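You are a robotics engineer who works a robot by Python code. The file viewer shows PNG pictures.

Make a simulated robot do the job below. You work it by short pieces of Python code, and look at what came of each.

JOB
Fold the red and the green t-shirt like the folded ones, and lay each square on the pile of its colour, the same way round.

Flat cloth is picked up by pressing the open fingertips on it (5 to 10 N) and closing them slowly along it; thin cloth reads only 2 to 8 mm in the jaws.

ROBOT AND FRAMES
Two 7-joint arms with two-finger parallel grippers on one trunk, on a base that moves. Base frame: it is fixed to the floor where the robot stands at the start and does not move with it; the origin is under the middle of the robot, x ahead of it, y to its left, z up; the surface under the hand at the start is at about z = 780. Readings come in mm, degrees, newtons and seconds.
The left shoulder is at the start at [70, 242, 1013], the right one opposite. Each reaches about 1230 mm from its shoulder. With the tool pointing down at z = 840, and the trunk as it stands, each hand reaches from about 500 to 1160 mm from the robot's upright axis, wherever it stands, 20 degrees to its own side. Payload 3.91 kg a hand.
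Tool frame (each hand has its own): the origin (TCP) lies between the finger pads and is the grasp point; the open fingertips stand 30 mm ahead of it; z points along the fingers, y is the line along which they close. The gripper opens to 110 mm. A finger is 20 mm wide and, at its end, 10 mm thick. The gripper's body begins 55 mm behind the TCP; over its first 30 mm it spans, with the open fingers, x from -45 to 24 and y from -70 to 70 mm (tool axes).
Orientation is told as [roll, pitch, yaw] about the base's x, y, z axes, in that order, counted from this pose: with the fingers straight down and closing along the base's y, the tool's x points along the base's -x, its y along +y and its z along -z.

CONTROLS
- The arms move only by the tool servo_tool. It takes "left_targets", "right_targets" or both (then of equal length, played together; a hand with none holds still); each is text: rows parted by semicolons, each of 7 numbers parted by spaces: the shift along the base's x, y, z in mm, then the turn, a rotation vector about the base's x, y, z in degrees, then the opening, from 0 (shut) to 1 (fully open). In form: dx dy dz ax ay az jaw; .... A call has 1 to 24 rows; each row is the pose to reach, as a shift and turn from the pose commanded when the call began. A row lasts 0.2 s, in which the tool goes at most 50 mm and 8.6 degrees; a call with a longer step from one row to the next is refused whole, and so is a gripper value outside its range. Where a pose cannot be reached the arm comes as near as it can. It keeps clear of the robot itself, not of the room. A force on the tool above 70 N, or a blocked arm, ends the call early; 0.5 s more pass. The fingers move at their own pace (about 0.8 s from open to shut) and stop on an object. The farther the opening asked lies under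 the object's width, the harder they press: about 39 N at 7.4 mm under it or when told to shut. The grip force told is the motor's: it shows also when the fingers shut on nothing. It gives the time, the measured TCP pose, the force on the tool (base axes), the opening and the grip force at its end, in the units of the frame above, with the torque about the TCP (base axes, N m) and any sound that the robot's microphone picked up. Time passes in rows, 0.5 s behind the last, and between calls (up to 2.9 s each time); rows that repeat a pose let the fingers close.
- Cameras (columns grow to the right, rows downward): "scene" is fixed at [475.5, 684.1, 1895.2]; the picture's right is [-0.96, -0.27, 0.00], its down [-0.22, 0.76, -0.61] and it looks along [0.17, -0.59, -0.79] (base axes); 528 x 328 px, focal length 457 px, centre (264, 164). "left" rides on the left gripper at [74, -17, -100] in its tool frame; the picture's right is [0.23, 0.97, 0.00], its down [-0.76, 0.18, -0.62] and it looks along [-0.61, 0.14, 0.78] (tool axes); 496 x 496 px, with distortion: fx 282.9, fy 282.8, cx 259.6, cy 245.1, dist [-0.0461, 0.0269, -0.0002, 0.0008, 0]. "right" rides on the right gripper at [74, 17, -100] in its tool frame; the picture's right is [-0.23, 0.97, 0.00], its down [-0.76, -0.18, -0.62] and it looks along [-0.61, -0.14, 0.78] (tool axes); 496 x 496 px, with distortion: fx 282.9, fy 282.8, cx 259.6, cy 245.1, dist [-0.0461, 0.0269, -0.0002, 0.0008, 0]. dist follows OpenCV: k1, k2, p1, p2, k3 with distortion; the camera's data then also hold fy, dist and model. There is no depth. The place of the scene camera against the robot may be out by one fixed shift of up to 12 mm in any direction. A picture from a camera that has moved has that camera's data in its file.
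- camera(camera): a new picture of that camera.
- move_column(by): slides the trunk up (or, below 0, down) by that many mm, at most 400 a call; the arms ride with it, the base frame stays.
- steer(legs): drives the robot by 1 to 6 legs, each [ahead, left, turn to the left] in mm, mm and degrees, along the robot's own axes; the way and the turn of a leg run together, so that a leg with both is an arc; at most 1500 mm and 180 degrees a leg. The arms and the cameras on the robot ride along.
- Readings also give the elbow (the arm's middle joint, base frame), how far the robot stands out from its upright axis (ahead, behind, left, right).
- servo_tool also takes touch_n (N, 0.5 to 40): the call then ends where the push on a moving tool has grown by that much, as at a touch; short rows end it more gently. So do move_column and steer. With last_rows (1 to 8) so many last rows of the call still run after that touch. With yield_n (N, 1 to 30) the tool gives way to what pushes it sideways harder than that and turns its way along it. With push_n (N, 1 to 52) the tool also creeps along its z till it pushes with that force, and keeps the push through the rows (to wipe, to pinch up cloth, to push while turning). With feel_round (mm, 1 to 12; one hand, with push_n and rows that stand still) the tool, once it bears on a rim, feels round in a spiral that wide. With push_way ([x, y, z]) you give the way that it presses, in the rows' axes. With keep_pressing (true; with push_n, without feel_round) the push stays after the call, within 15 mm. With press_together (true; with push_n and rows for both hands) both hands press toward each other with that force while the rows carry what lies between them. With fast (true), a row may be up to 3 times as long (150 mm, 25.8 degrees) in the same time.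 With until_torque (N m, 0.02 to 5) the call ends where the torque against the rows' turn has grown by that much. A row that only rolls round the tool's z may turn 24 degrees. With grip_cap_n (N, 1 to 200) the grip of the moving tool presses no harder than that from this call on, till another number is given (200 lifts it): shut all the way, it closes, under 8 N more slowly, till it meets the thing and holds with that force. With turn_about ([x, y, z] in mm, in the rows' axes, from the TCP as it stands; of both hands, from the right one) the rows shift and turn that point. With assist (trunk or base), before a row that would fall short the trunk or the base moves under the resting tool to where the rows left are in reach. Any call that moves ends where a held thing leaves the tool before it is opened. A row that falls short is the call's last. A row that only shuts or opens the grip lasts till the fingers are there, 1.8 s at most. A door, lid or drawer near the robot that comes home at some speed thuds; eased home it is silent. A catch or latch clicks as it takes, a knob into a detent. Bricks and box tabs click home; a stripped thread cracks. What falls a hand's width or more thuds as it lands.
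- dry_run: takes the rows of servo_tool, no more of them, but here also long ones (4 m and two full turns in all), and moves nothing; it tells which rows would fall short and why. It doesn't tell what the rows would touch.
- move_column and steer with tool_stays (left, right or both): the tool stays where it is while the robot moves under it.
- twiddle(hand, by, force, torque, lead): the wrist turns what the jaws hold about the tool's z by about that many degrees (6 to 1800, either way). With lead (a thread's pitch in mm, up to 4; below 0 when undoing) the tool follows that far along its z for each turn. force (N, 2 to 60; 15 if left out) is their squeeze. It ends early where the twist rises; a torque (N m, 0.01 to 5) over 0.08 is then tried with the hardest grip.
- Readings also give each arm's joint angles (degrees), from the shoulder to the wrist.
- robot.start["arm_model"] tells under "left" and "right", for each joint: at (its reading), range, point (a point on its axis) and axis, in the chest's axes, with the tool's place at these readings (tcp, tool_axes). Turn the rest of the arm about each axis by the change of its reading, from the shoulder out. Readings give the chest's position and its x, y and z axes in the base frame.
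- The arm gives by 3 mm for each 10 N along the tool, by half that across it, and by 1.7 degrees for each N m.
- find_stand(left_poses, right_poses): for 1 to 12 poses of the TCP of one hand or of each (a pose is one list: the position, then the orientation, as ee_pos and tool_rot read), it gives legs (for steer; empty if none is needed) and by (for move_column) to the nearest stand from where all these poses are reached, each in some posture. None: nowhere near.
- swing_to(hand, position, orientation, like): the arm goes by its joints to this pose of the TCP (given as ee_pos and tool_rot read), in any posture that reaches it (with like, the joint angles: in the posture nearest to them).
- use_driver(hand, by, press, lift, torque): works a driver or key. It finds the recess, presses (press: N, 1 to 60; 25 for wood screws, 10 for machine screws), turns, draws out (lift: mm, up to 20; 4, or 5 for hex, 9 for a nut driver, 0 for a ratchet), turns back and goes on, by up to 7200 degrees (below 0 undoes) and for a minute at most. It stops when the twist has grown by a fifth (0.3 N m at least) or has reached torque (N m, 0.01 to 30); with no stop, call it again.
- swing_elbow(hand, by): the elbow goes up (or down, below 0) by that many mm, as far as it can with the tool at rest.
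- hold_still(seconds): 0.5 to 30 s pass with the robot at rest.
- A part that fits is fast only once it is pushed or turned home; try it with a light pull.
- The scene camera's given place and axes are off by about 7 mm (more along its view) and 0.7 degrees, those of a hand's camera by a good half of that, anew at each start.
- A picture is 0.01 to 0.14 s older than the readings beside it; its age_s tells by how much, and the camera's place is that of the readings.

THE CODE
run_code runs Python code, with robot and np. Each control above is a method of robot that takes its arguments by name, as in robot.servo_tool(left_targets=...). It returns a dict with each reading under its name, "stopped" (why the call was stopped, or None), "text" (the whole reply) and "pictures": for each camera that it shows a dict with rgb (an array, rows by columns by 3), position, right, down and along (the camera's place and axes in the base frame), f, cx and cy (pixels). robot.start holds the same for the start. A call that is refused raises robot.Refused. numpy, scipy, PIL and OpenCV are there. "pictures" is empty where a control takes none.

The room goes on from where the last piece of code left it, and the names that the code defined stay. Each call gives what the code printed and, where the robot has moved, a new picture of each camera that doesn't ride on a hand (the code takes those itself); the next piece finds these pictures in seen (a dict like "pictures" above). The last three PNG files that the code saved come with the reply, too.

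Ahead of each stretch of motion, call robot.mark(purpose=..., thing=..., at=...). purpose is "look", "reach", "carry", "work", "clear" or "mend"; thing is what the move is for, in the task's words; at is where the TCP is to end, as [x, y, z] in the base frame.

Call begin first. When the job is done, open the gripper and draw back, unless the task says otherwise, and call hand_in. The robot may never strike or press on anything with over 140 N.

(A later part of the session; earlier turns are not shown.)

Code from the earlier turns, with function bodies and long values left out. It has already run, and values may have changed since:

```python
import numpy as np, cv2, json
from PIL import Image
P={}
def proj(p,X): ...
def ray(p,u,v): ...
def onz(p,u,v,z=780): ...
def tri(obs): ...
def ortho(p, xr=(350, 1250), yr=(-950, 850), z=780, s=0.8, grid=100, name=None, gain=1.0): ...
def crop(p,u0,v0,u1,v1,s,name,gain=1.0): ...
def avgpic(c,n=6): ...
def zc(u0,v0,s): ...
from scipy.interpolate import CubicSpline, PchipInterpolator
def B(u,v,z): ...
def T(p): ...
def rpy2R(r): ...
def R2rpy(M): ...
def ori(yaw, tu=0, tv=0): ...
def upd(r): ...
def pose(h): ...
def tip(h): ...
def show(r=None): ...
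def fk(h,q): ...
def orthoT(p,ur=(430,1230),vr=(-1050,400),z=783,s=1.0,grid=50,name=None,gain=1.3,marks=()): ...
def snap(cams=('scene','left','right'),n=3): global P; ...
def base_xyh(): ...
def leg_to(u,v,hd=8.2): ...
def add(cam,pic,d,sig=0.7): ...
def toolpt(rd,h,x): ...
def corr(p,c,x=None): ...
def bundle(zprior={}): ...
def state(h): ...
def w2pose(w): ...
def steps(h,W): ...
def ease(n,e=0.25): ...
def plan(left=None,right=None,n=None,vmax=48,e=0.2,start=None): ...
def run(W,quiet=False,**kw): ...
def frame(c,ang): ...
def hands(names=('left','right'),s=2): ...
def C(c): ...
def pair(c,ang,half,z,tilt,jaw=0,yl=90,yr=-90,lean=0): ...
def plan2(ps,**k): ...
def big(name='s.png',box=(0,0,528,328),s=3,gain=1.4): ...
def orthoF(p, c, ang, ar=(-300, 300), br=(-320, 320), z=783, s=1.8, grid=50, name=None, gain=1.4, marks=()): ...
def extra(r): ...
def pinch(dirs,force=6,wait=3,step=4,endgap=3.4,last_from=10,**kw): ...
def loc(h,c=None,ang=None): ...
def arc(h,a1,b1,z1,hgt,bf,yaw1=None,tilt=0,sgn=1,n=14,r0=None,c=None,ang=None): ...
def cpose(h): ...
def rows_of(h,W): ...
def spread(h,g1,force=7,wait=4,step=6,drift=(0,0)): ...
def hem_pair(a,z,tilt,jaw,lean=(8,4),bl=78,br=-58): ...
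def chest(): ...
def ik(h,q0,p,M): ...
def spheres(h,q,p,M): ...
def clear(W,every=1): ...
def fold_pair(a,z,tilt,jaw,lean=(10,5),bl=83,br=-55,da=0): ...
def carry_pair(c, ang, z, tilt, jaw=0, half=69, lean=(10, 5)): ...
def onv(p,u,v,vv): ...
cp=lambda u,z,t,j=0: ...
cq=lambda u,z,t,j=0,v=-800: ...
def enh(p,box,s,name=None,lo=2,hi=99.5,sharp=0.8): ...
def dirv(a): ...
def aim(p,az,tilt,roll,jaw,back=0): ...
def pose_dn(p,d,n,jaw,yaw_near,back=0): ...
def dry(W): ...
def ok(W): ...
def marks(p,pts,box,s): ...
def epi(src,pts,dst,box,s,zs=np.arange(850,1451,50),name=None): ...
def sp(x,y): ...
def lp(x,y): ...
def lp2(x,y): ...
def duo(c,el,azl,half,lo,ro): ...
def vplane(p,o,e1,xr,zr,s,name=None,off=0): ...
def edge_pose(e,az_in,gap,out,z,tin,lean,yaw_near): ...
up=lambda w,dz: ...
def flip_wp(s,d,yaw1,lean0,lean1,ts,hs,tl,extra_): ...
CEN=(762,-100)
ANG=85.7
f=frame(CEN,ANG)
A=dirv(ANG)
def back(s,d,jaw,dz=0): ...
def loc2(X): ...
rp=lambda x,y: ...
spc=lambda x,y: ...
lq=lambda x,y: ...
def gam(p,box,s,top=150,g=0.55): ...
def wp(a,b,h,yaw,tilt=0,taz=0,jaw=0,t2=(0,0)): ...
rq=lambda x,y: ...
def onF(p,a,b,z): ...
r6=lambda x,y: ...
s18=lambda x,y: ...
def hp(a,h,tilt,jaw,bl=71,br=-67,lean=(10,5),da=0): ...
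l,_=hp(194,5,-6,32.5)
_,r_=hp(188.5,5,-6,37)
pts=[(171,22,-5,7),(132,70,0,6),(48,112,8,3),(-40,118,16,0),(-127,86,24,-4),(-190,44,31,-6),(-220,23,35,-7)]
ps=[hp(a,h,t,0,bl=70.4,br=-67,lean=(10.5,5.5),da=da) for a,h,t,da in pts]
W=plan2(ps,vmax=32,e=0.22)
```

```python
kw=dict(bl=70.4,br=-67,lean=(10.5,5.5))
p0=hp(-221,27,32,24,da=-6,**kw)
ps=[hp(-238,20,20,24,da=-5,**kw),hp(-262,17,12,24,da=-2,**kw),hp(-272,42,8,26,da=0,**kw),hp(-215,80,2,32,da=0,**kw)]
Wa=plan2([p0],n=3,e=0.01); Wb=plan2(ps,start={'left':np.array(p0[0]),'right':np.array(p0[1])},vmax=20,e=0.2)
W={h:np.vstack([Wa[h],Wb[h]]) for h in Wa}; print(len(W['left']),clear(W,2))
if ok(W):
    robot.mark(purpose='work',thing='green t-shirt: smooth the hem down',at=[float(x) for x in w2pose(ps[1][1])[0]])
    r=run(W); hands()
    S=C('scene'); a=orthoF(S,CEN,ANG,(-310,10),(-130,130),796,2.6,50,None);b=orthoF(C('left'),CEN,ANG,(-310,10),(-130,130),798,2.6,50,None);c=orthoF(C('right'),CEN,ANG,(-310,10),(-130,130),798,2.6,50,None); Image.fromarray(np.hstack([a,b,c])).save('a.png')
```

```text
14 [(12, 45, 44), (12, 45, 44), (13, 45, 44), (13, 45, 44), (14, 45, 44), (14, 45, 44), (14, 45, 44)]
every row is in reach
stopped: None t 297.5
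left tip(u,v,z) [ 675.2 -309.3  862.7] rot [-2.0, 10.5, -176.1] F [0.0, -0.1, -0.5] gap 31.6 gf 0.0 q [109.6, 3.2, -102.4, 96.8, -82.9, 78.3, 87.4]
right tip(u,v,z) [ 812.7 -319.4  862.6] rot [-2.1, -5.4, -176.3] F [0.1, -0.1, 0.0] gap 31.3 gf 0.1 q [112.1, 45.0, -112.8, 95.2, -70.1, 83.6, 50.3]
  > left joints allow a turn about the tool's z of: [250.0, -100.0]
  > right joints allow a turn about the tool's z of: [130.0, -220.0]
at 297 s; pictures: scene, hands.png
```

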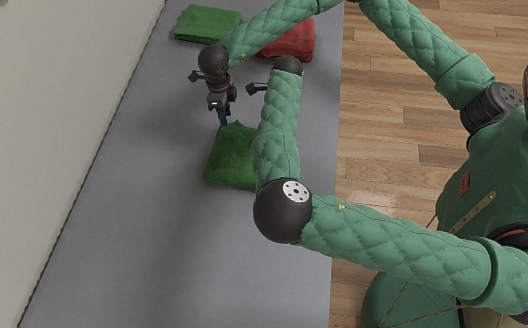

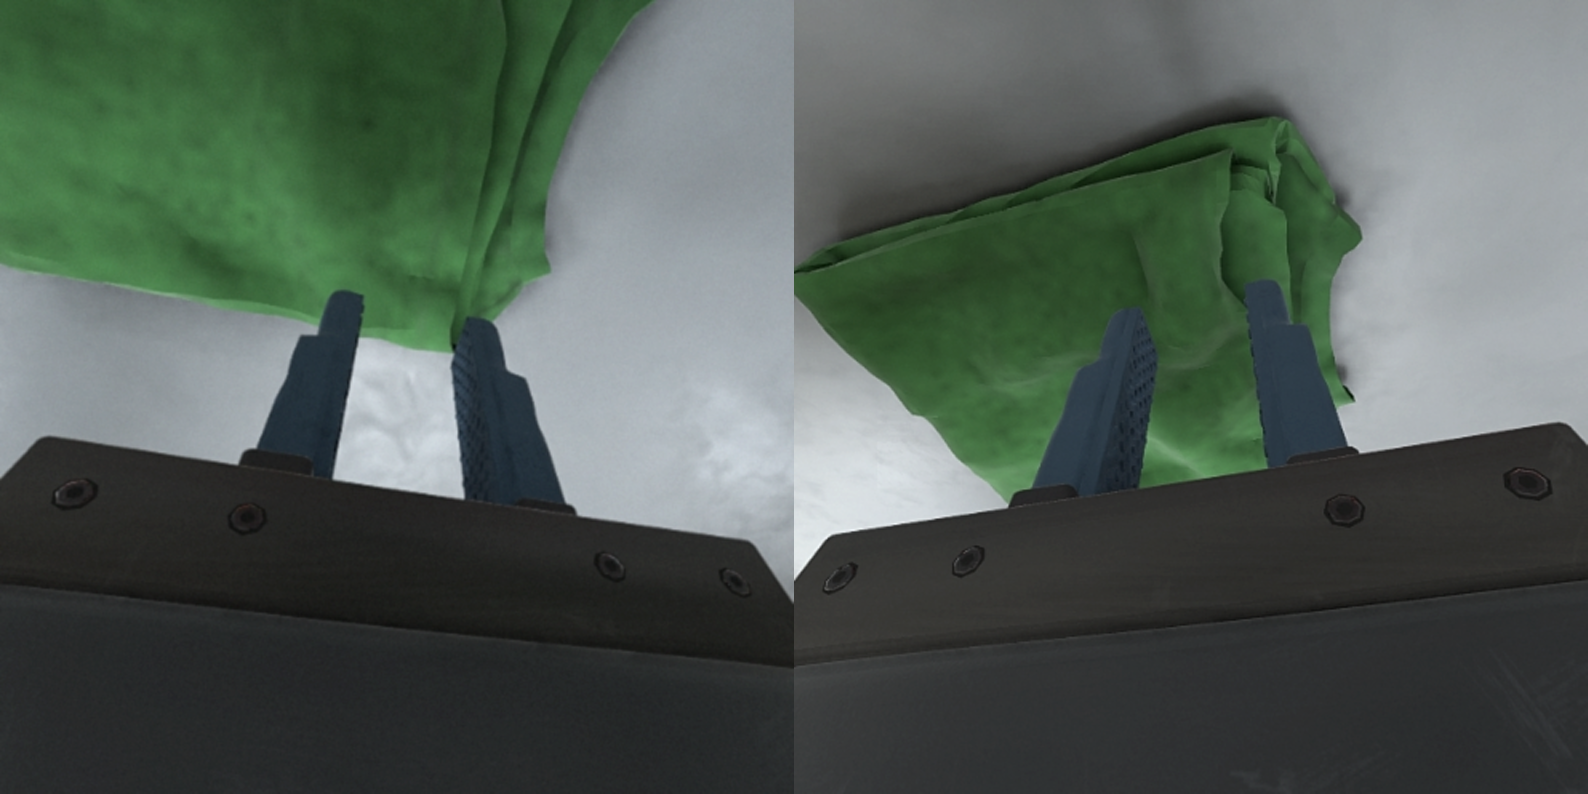

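```python
ps=[hp(-110,78,-5,36,bl=68,br=-70,lean=(10.5,5.5)),hp(-42,50,-9,39,bl=68,br=-70,lean=(10.5,5.5))]
W=plan2(ps,vmax=36,e=0.3); print(len(W['left']),clear(W,2))
if ok(W):
    robot.mark(purpose='reach',thing='folded green t-shirt, folded end',at=[float(x) for x in w2pose(ps[-1][1])[0]])
    r=run(W); hands()
    S=C('scene'); a=orthoF(S,CEN,ANG,(-310,10),(-130,130),796,2.2,50,None);b=orthoF(C('left'),CEN,ANG,(-150,10),(-130,130),792,2.2,20,None);c=orthoF(C('right'),CEN,ANG,(-150,10),(-130,130),792,2.2,20,None); Image.fromarray(np.hstack([a,np.vstack([b,c])])).save('a.png')
```

```text
7 [(14, 45, 44), (14, 45, 44), (14, 45, 44), (13, 45, 44)]
every row is in reach
stopped: None t 299.7
left tip(u,v,z) [ 691.7 -135.5  831.4] rot [9.0, 10.5, -175.3] F [0.3, 0.2, -0.7] gap 37.8 gf 0.1 q [106.2, 25.5, -103.7, 112.3, -88.7, 68.0, 82.0]
right tip(u,v,z) [ 829.  -145.8  831.8] rot [8.8, -5.6, -176.3] F [0.1, 0.2, -0.1] gap 37.5 gf 0.1 q [109.7, 25.8, -113.9, 88.7, -71.2, 86.1, 61.4]
  > left joints allow a turn about the tool's z of: [250.0, -90.0]
  > right joints allow a turn about the tool's z of: [120.0, -230.0]
at 300 s; pictures: scene, hands.png, a.png
```

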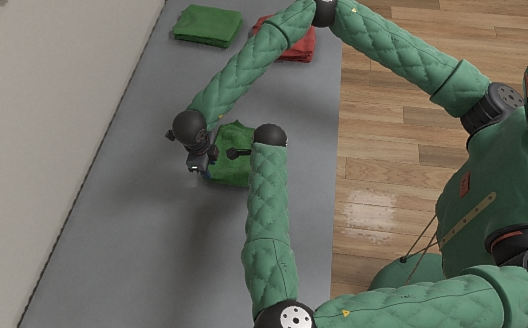

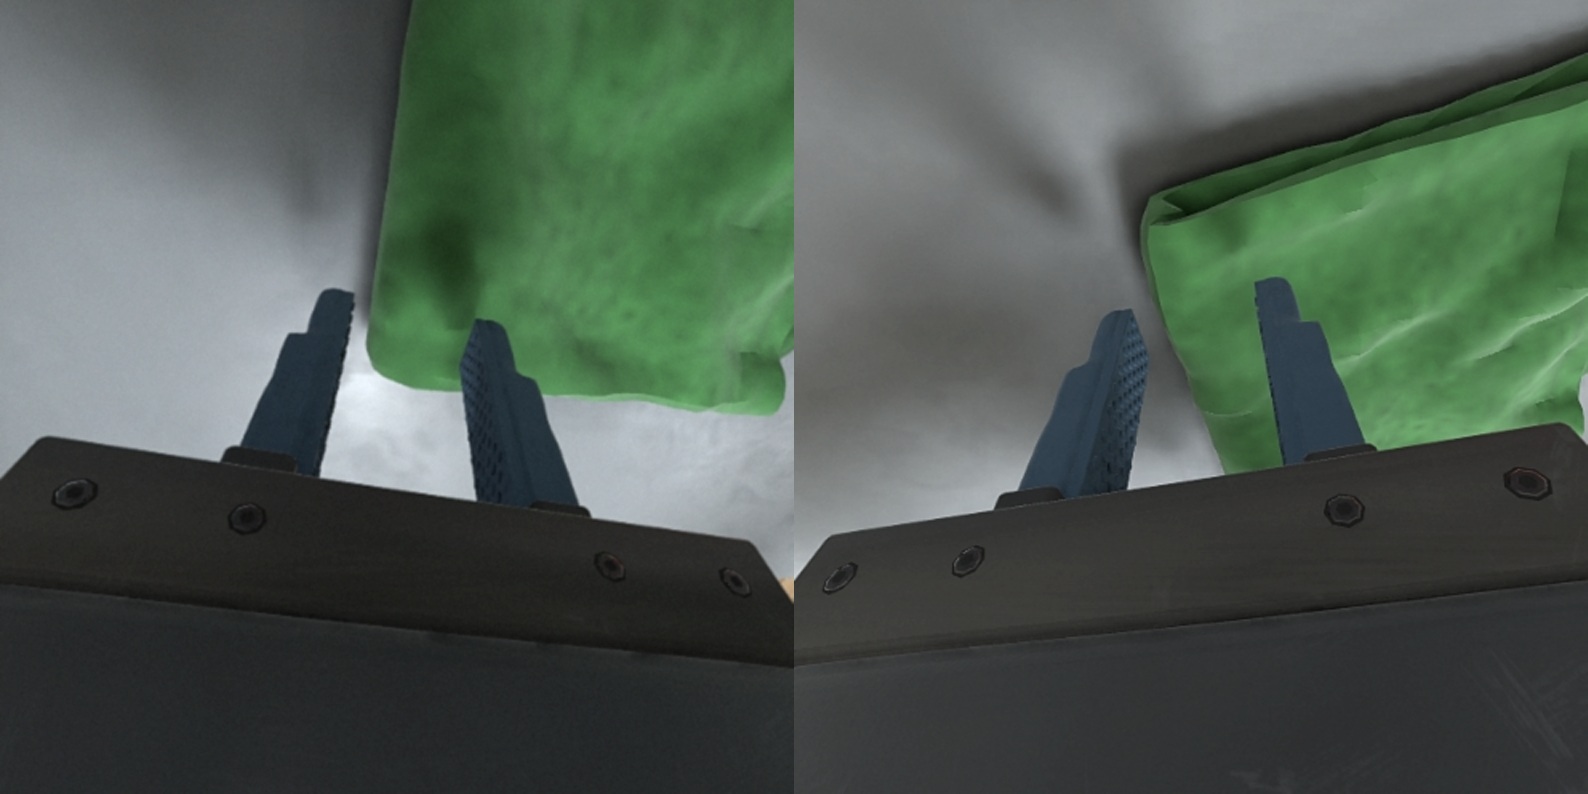

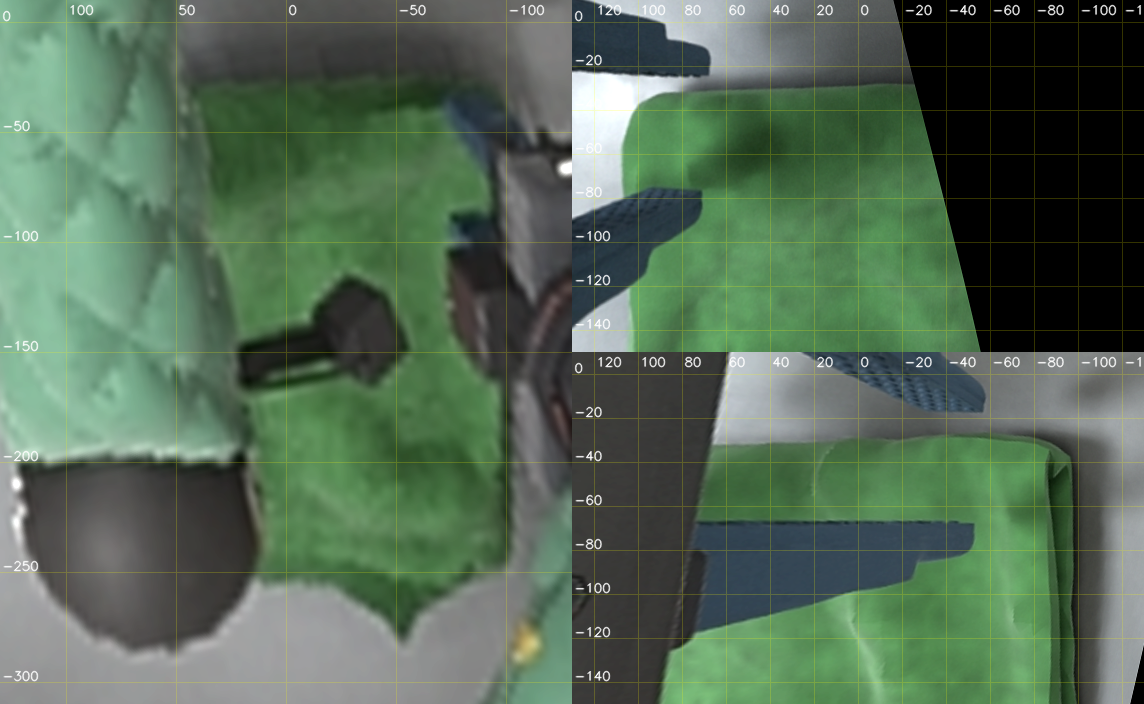

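```python
l,_=hp(-45,8,-9,38,bl=70,br=-68,lean=(10.5,5.5)); _,r_=hp(-42.5,8,-9,38,bl=70,br=-68,lean=(10.5,5.5))
W=plan(left=[up(l,18),l],right=[up(r_,18),r_],vmax=15,e=0.3); print(len(W['left']),clear(W,2))
if ok(W):
    r=run(W); hands()
```

```text
4 [(13, 45, 44), (13, 45, 44)]
every row is in reach
stopped: None t 301.1
left tip(u,v,z) [ 688.6 -140.2  790.7] rot [9.1, 10.6, -175.3] F [-0.1, 0.4, 0.1] gap 37.8 gf 0.2 q [103.6, 24.8, -105.3, 112.5, -92.4, 66.2, 83.8]
right tip(u,v,z) [ 826.4 -148.3  790.1] rot [9.3, -5.6, -176.4] F [0.5, 0.2, 0.5] gap 37.5 gf 0.0 q [107.8, 25.5, -115.8, 89.3, -72.9, 83.5, 62.1]
  > left joints allow a turn about the tool's z of: [250.0, -90.0]
  > right joints allow a turn about the tool's z of: [120.0, -230.0]
at 301 s; pictures: scene, hands.png
```

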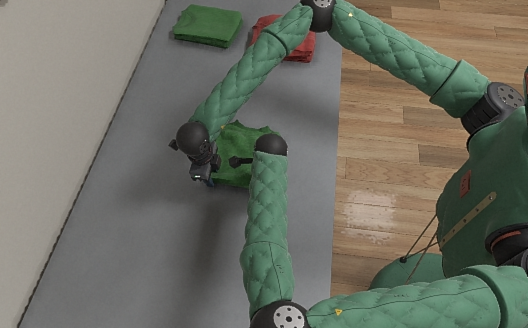

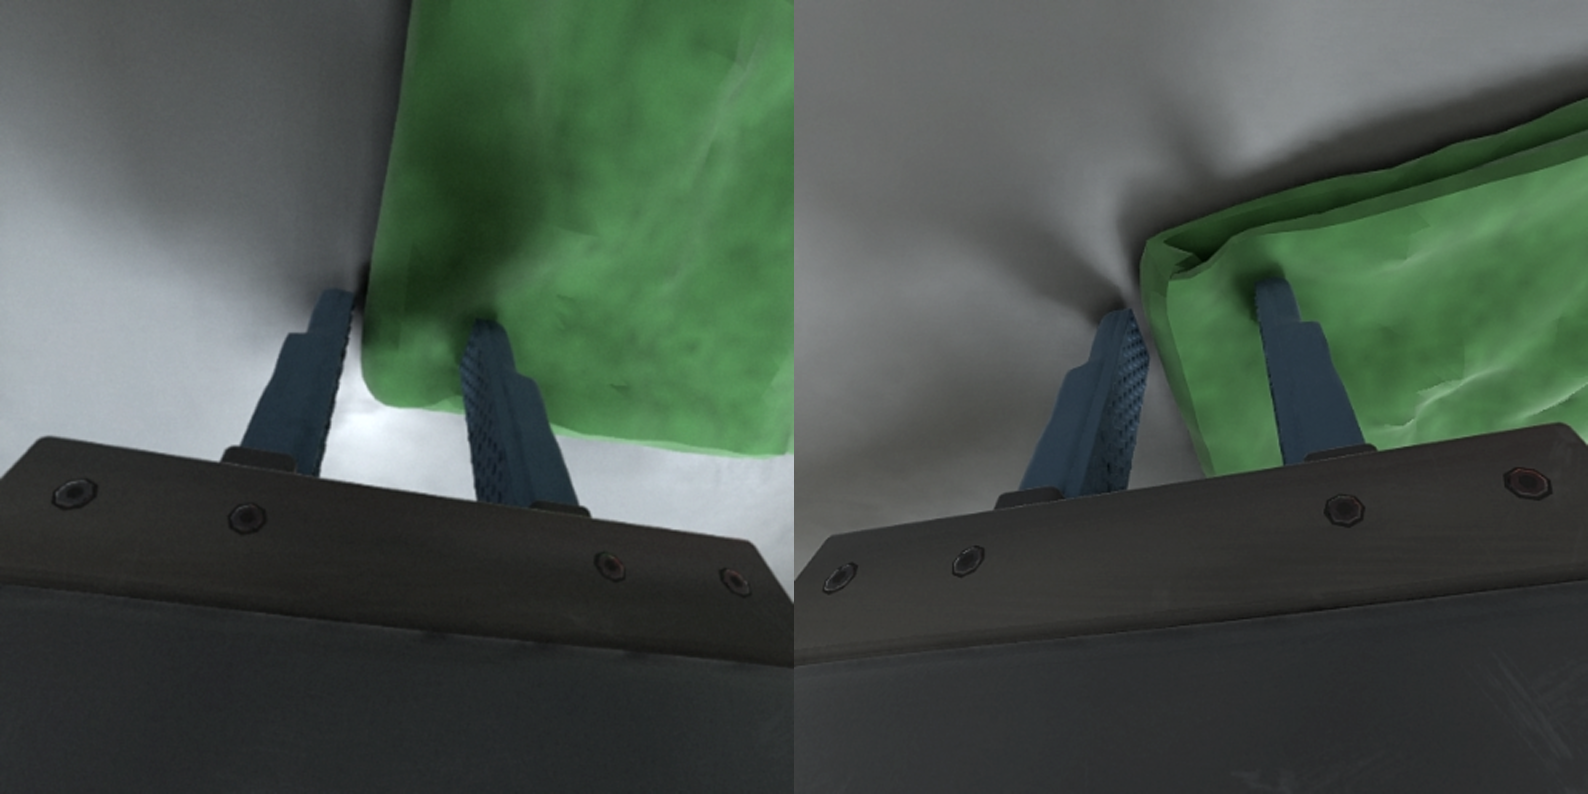

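```python
r=pinch({'left':-A*0.7,'right':-A*0.7},force=6,wait=4,endgap=7,last_from=17); hands()
print(loc2(state('left')[:3]),loc2(state('right')[:3]))
```

```text
stopped: None t 304.1
left tip(u,v,z) [ 689.7 -151.3  789.2] rot [9.4, 10.7, -175.2] F [1.9, 1.1, 7.2] gap 6.5 gf 29.4 q [103.1, 23.7, -105.0, 111.7, -92.8, 66.0, 84.3]
right tip(u,v,z) [ 825.8 -159.4  789.1] rot [9.3, -5.4, -176.6] F [-0.8, 1.0, 7.9] gap 7.4 gf 28.1 q [107.8, 26.4, -115.9, 89.7, -73.4, 83.4, 61.8]
[-56.6  68.3 789.2] [-54.5 -68.1 789.1]
at 304 s; pictures: scene, hands.png
```

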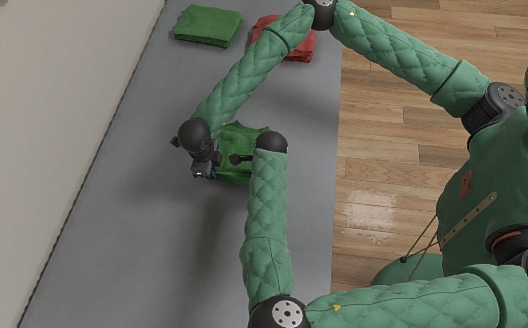

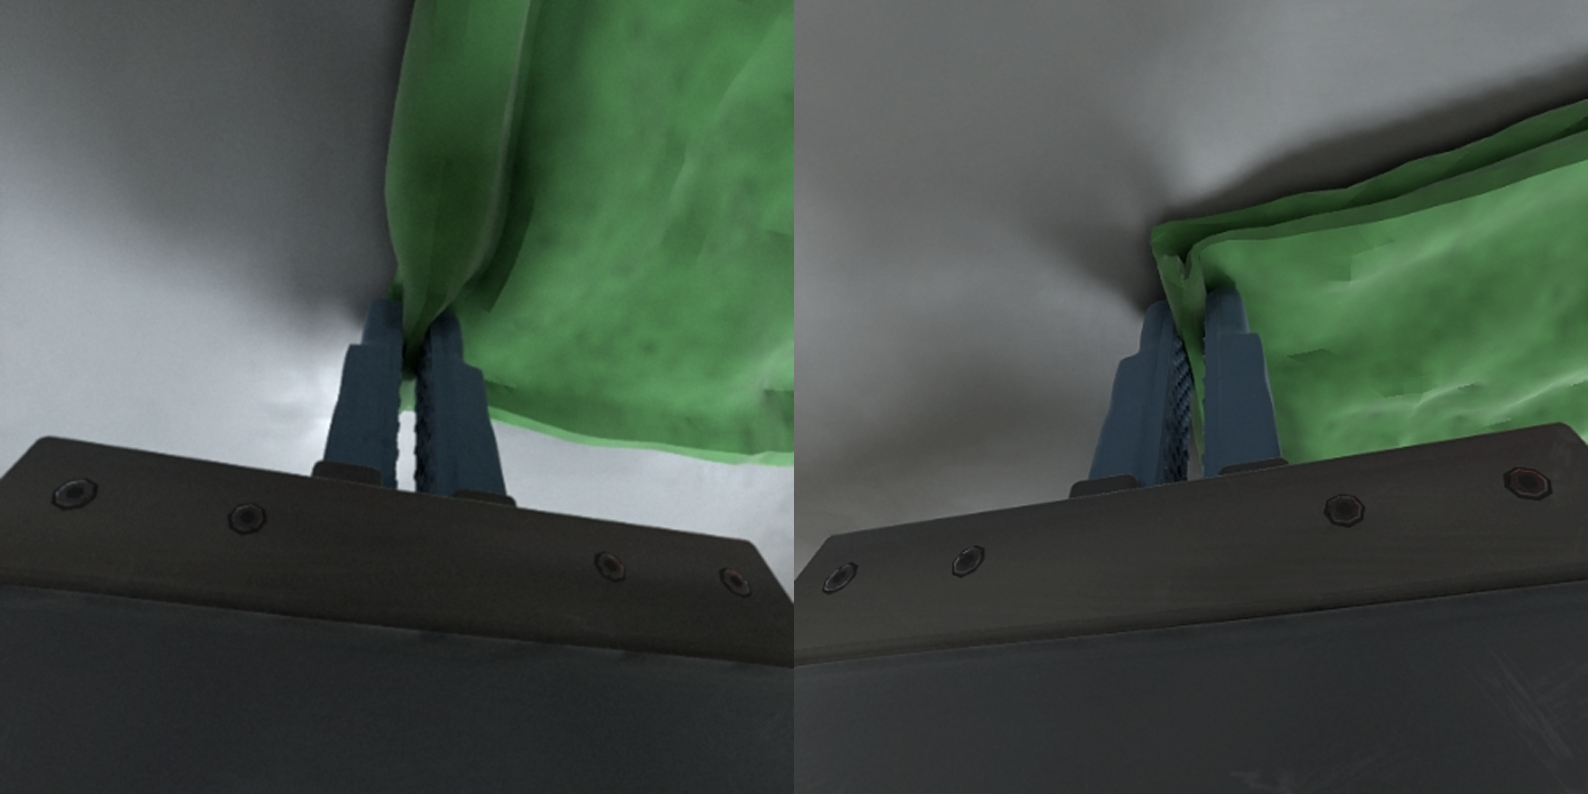

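```python
cp=lambda c,ang,z,tilt,jaw=0: carry_pair(c,ang,z,tilt,jaw,half=68.2,lean=(10.5,5.5))
ps=[cp(f(-60,0),85.7,828,-8),cp(f(-112,0),85.7,932,-3),cp(f(-190,0),84,1012,3),cp((800,-295),68,1065,8),cp((930,-190),28,1080,16),cp((1055,-70),-5,1078,21)]
W=plan2(ps,vmax=40,e=0.18); print(len(W['left']),np.linalg.norm(W['left'][:,:3]-W['right'][:,:3],axis=1).round(),clear(W,2)); ok(W)
print(base_xyh(),leg_to(50,-858,8.2))
```

```text
26 [136. 136. 136. 136. 136. 136. 136. 136. 136. 137. 138. 136. 133. 132.
 131. 132. 134. 136. 137. 138. 138. 138. 137. 137. 137. 136.] [(12, 45, 44), (12, 45, 44), (12, 45, 44), (12, 45, 44), (11, 45, 44), (15, 45, 44), (8, 45, 44), (5, 45, 44), (10, 45, 44), (14, 45, 44), (14, 45, 44), (13, 45, 44), (13, 45, 44)]
every row is in reach
[  8.  -61.6   8.6] [48.089350023333544, -796.0630820323545, -0.40000000000000036]
at 304 s; pictures: scene
```

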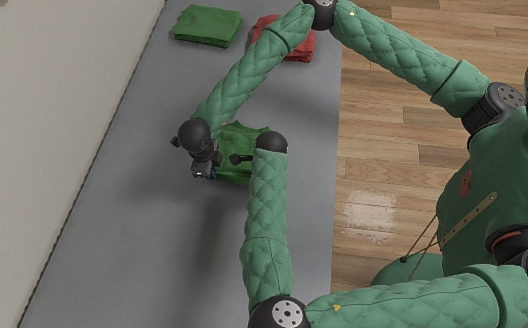

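```python
def pairpath(K,n,e=0.18,jaw=0):
    K=np.array(K,float); D=np.diff(K,axis=0); seg=np.maximum(np.linalg.norm(D[:,:3],axis=1)/40+np.abs(D[:,3])/35,np.linalg.norm(D[:,3:5],axis=1)/7); seg=np.maximum(seg,0.3)
    Q=PchipInterpolator(np.r_[0,np.cumsum(seg)]/seg.sum(),K)(ease(n,e)); ps=[cp(q[:2],q[3],q[2],q[4],jaw) for q in Q]
    return {'left':np.array([p[0] for p in ps]),'right':np.array([p[1] for p in ps])}
K=[[*f(-55.5,0),789,85.7,-9],[*f(-60,0),828,85.7,-8],[*f(-112,0),932,85.7,-3],[*f(-190,0),1012,84,3],[800,-295,1065,68,8],[930,-190,1080,28,16],[1055,-70,1078,-5,21]]
W=pairpath(K,24); print(steps('left',W['left']),steps('right',W['right']),clear(W,3))
if ok(W) and max(steps('left',W['left'])[0],steps('right',W['right'])[0])<50 and steps('left',W['left'])[1]<8.5:
    robot.mark(purpose='carry',thing='folded green t-shirt to the green pile',at=[float(x) for x in w2pose(cp((900,-849),-5,836,35)[1])[0]])
    r=run(W); hands(); enh(P['scene'],(70,60,270,260),4,'s.png')
```

```text
(np.float64(44.11669850506906), np.float64(7.800566113493896)) (np.float64(44.878468610591526), np.float64(8.056073616856814)) [(12, 45, 44), (12, 45, 44), (12, 45, 44), (13, 45, 44), (13, 45, 44), (13, 45, 44), (13, 45, 44), (13, 45, 44)]
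every row is in reach
stopped: None t 310.1
left tip(u,v,z) [1059.6   -3.1 1077. ] rot [-21.4, 9.8, 91.6] F [0.0, 0.4, -0.8] gap 6.2 gf 26.6 q [107.0, 17.9, -89.4, 55.8, -83.6, 80.1, -56.1]
right tip(u,v,z) [1049.2 -137.5 1077.6] rot [-21.3, -5.4, 94.3] F [-0.1, 0.0, -0.4] gap 6.8 gf 26.6 q [120.6, 16.7, -117.3, 59.8, -67.1, 70.9, 133.2]
  > left joints allow a turn about the tool's z of: [110.0, -230.0]
  > right joints allow a turn about the tool's z of: [40.0, -300.0]
at 310 s; pictures: scene, hands.png, s.png
```

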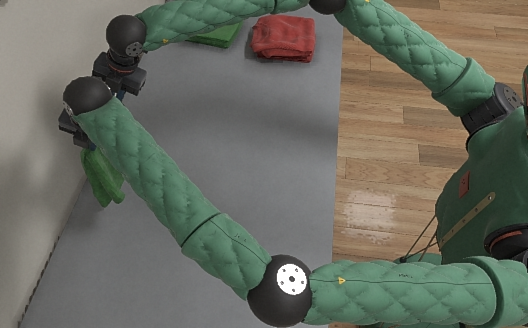

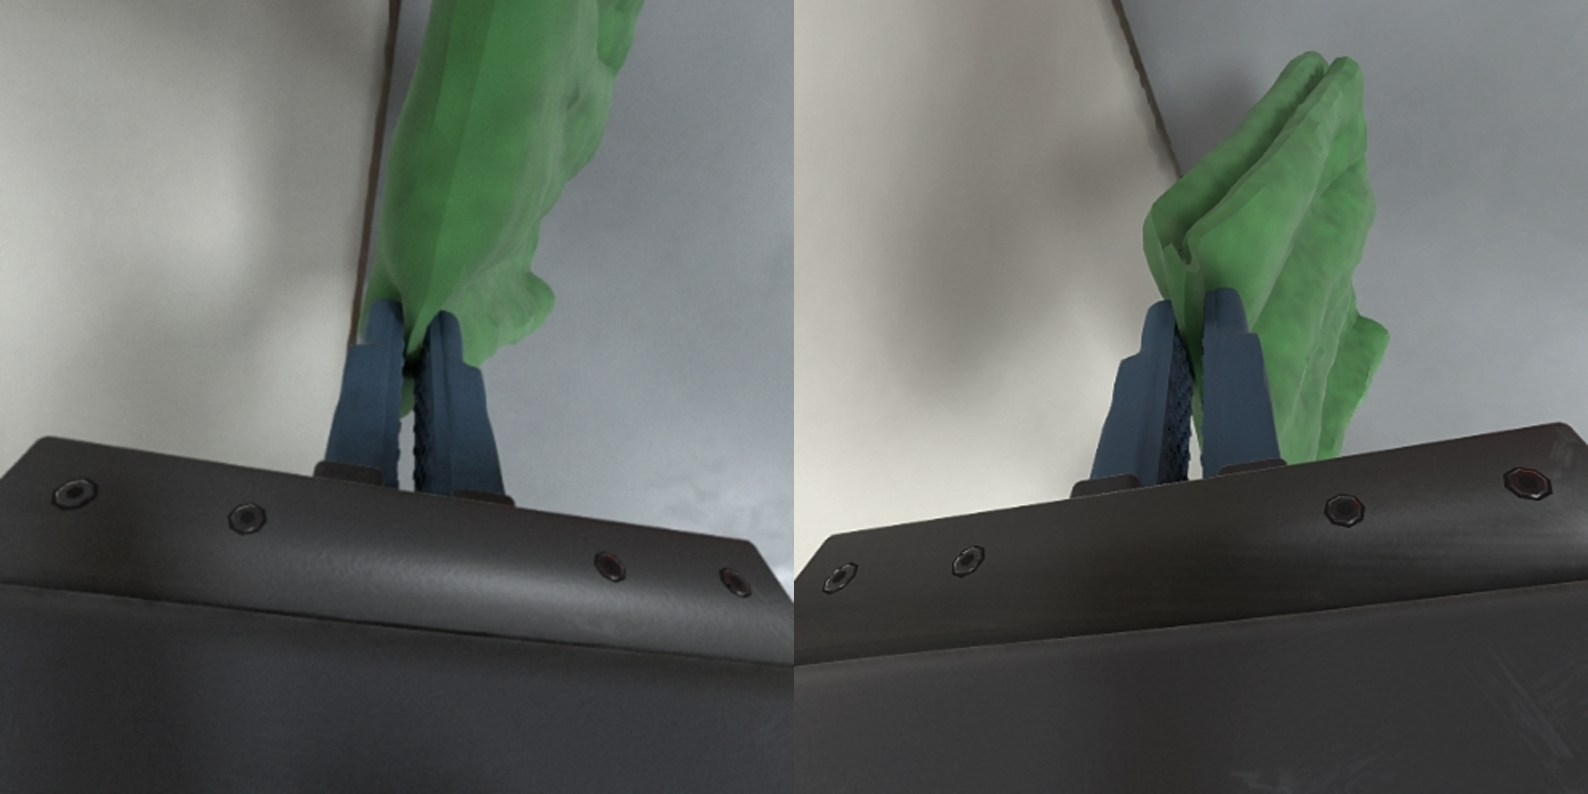

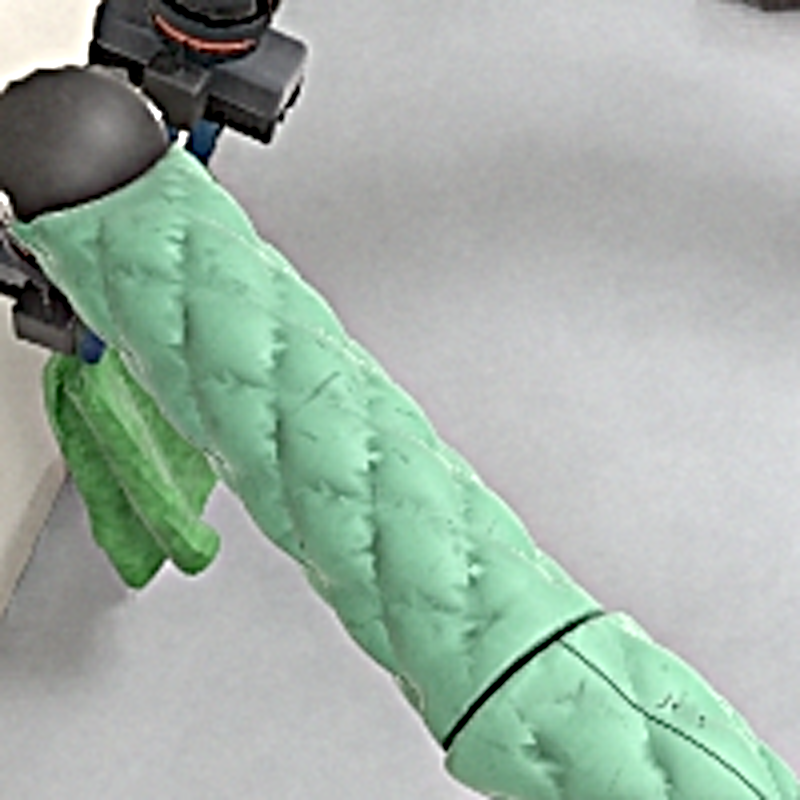

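```python
snap(n=8)
Image.fromarray(np.hstack([enh(P['scene'],(75,140,135,215),10),enh(P['left'],(260,110,385,260),5),enh(P['right'],(290,120,390,270),5)])).save('a.png')
S=C('scene');Lc=C('left');Rc_=C('right')
for nme,o in [('hem corner',[(S,122.5,199),(Lc,342,186)]),('hem corner r',[(Rc_,371,208),(Lc,345,186)])]:
    X,e=tri(o); print(nme,T(X).round(),np.round(e,1))
for v in (-100,-500,-900): pass
print([T(onz(S,*p,780)).round() for p in [(22,315),(100,140),(150,30),(163,3)]])
```

```text
hem corner [1023.   15.  885.] [1.3 1.3]
hem corner r [1017.   10.  902.] [2.8 2.8]
[array([1209.,  311.,  780.]), array([1214., -253.,  780.]), array([1216., -822.,  780.]), array([ 1213., -1006.,   780.])]
at 310 s; pictures: a.png
```

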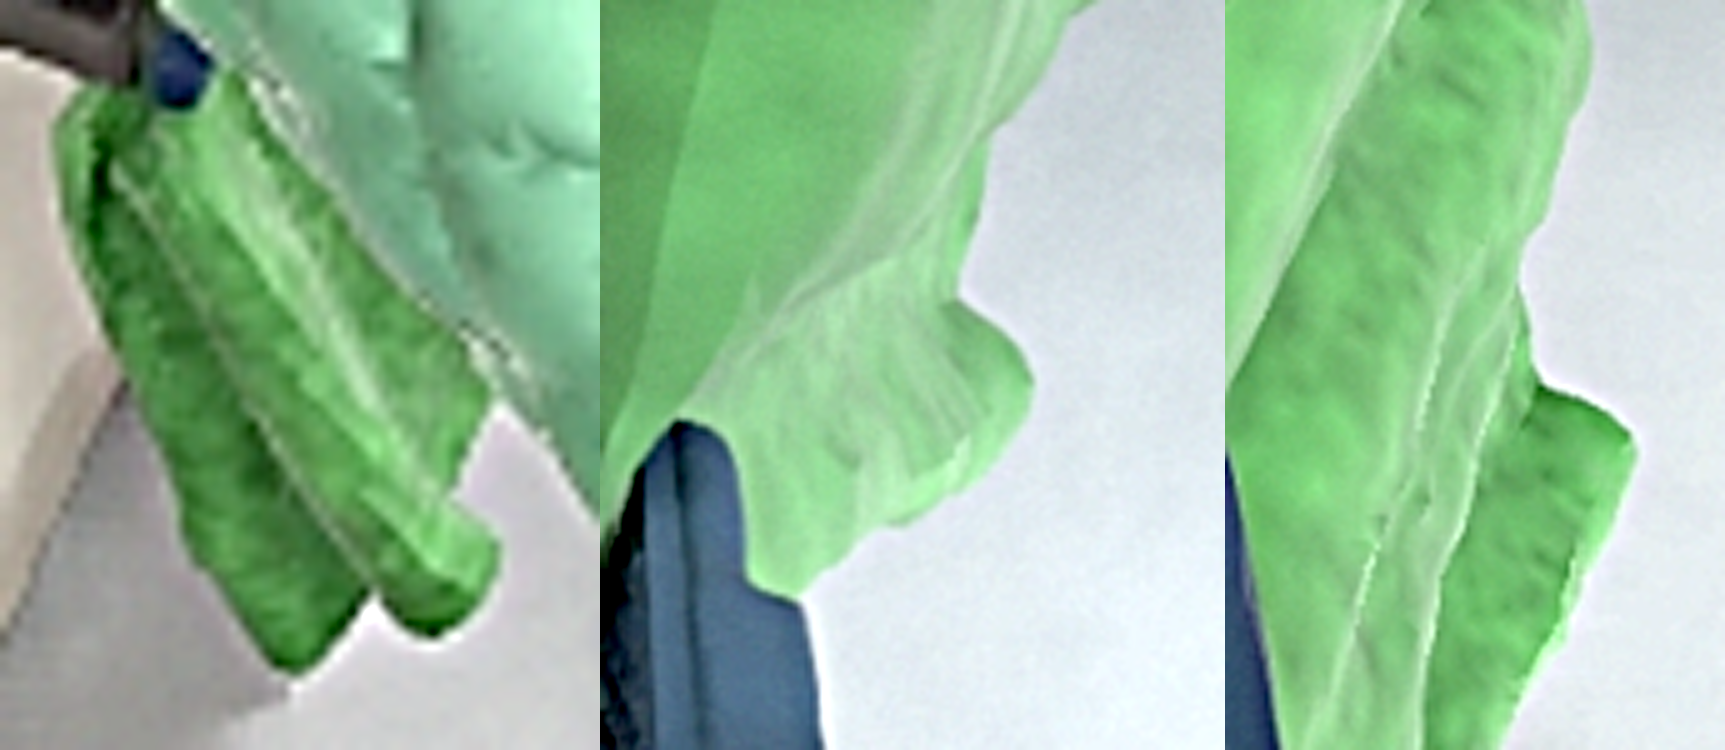

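```python
leg=leg_to(50,-859,8.6); print(leg)
r=upd(robot.steer(legs=[leg])); show(r); print(r['text'][:600]); print(base_xyh())
hands(); enh(P['scene'],(130,0,370,130),6,'s.png')
```

```text
[45.303205047077185, -797.2244539707868, 0.0]
stopped: None t 315.4
left tip(u,v,z) [1109.  -814.7 1076.7] rot [-21.3, 10.0, 90.9] F [0.1, 0.3, -0.9] gap 6.2 gf 27.2 q [106.9, 17.9, -89.3, 55.6, -83.4, 80.1, -56.6]
right tip(u,v,z) [1097.6 -949.5 1077.2] rot [-21.3, -5.4, 94.0] F [0.0, 0.0, -0.5] gap 6.8 gf 26.9 q [120.5, 16.7, -117.3, 59.7, -67.0, 70.9, 133.1]
t: 315.4
left_ee_pos: [1202.9, -643.5, 1104.2]
left_tool_rot: [-21.3, 10.0, 90.9]
left_contact_force: [0.1, 0.3, -0.9]
left_ft_torque: [-0.1, 0.01, 0.06]
left_finger_gap: 6.2
left_finger_force: 27.2
left_joint angles: [106.9, 17.9, -89.3, 55.6, -83.4, 80.1, -56.6]
left_elbow: [684.0, -399.0, 1165.0]
right_ee_pos: [1211.1, -786.6, 1105.0]
right_tool_rot: [-21.3, -5.4, 94.0]
right_contact_force: [0.0, 0.0, -0.5]
right_ft_torque: [-0.05, -0.02, 0.06]
right_finger_gap: 6.8
right_finger_force: 26.9
right_joint angles: [120.5, 16.7, -117.3, 59.7, -67.0, 70.9, 133.1]
right_elbow: [749.0, -1137.0, 126
[ 170.8 -850.7    8.4]
at 316 s; pictures: scene, hands.png, s.png
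```

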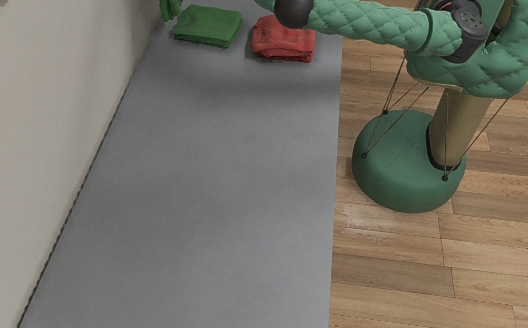

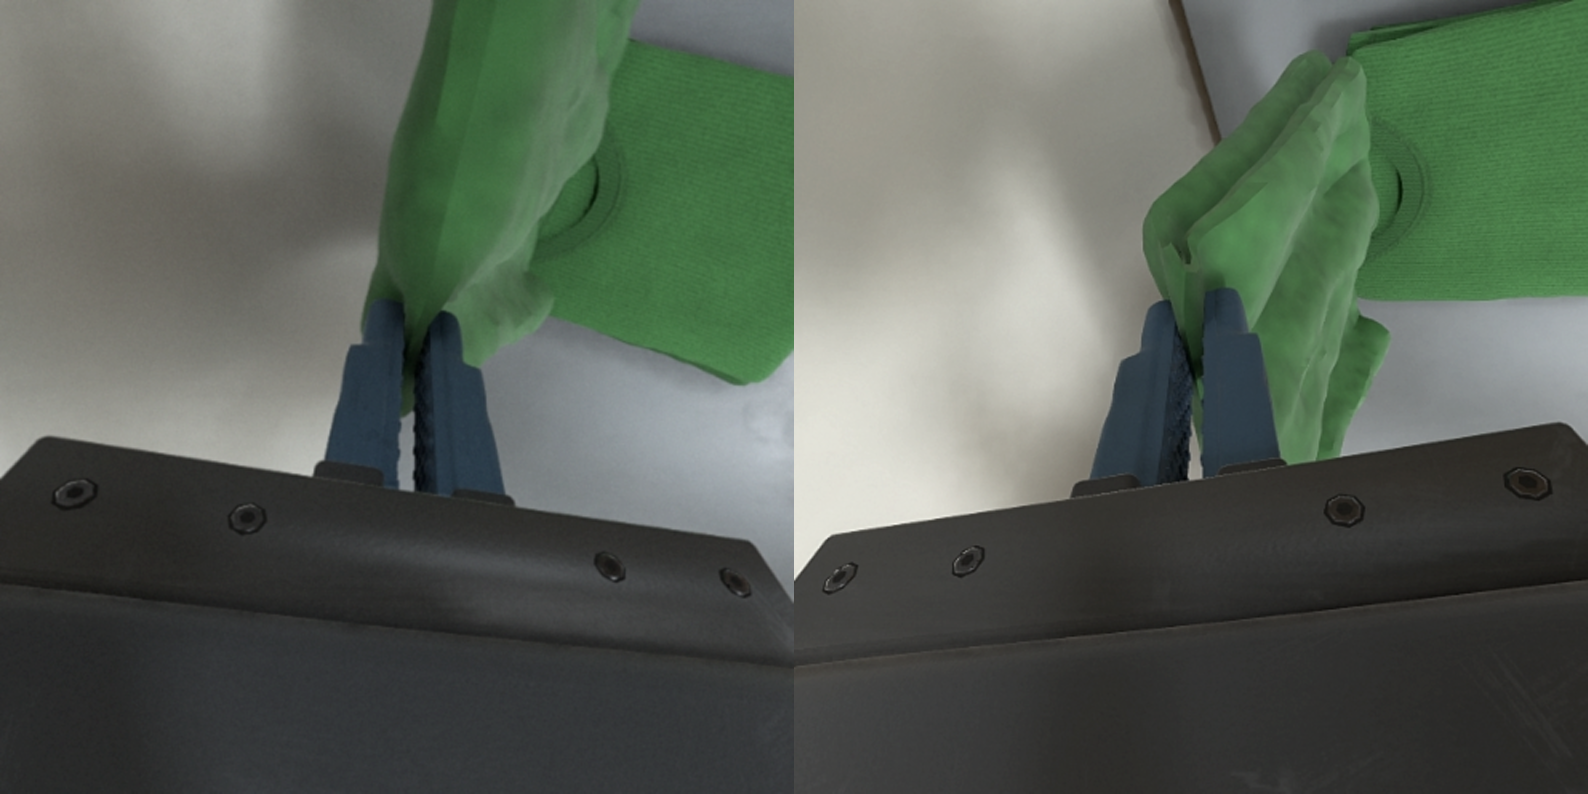

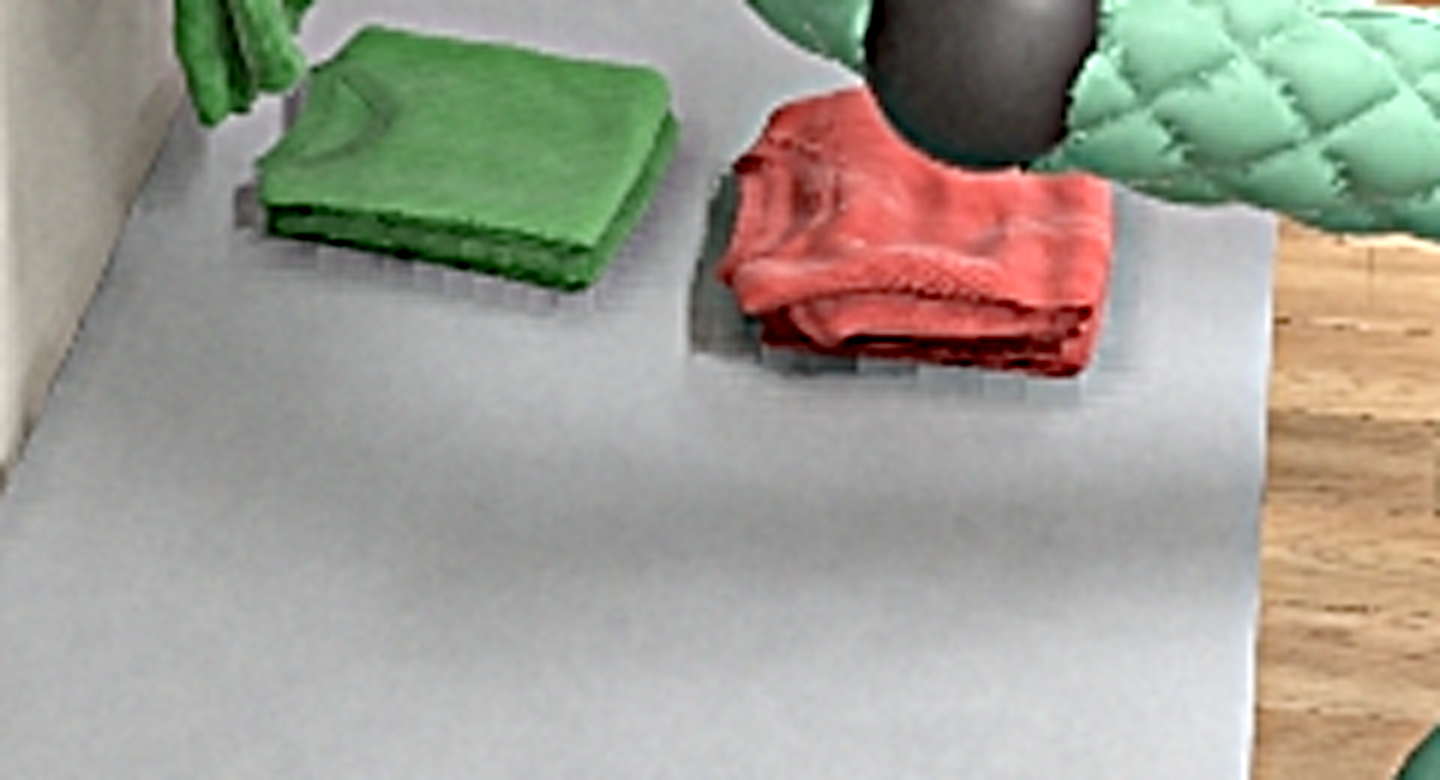

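```python
snap(n=8);S=C('scene');Lc=C('left');Rc_=C('right')
s6=lambda x,y:(130+x/6-.42,y/6-.42)
X,e=tri([(S,*s6(592,243)),(Lc,748/1.6,382/1.6)]); print('near-left top',T(X).round(),np.round(e,1))
X,e=tri([(S,*s6(390,115)),(Lc,622/1.6,185/1.6),(Rc_,*rq(1424,190))]); print('neck band',T(X).round(),np.round(e,1))
X,e=tri([(Lc,597/1.6,180/1.6),(Rc_,*rq(1400,188))]); print('neck',T(X).round(),np.round(e,1))
PC=(993,-857);PA=-5
ims=[orthoF(p,PC,PA,(-170,170),(-140,140),818,2.2,20,None) for p in (S,Lc,Rc_)]
Image.fromarray(np.clip(np.hstack(ims)*1.25,0,255).astype(np.uint8)).save('a.png')
```

```text
near-left top [ 894. -757.  811.] [5.6 5.6]
neck band [1041. -871.  817.] [3.3 6.7 5.6]
neck [1057. -876.  830.] [3.5 3.5]
at 317 s; pictures: a.png
```

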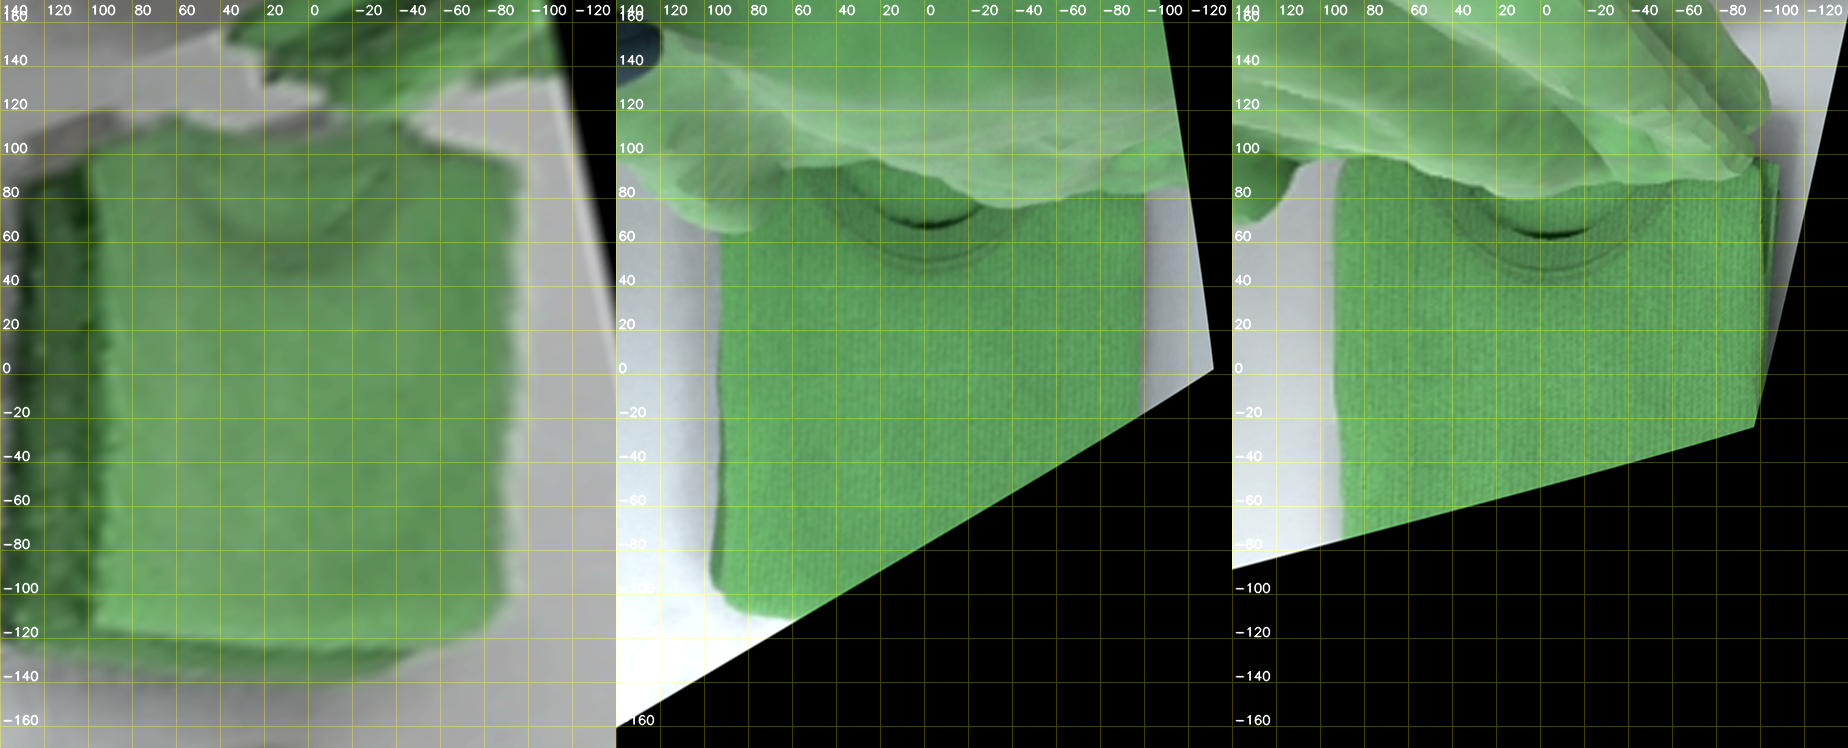

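```python
gp=frame(PC,PA); b0=-4.5
K=[[1103.3,-882.1,1077,-5.2,21],[*gp(119,b0),1040,-5,21],[*gp(115,b0),1008,-5,22],[*gp(80,b0),984,-5,24],[*gp(22,b0),944,-5,27],[*gp(-33,b0),896,-5,31]]
W=pairpath(K,16,e=0.25); print(steps('left',W['left']),steps('right',W['right']),clear(W,4))
if ok(W):
    robot.mark(purpose='carry',thing='folded green t-shirt onto the green pile',at=[float(x) for x in w2pose(cp(gp(-93,b0),-5,836,35)[1])[0]])
    r=run(W); hands(); enh(P['scene'],(140,0,300,80),9,'s.png')
```

```text
(np.float64(22.594003313777236), np.float64(1.0419866205795407)) (np.float64(22.59613856273324), np.float64(1.0430367489110364)) [(13, 45, 44), (12, 45, 44), (12, 45, 44), (12, 45, 44)]
every row is in reach
stopped: None t 320.9
left tip(u,v,z) [ 964.7 -789.2  896. ] rot [-31.5, 10.0, 90.4] F [0.5, 0.1, -0.5] gap 6.2 gf 26.8 q [100.3, 37.1, -95.7, 97.7, -103.5, 63.4, -29.5]
right tip(u,v,z) [ 953.  -926.9  896.3] rot [-30.9, -5.3, 94.9] F [0.0, 0.6, -0.3] gap 6.8 gf 26.0 q [120.1, 27.5, -122.2, 98.6, -96.3, 55.0, 168.7]
  > left joints allow a turn about the tool's z of: [140.0, -210.0]
  > right joints allow a turn about the tool's z of: [0.0, -340.0]
at 322 s; pictures: scene, hands.png, s.png
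```

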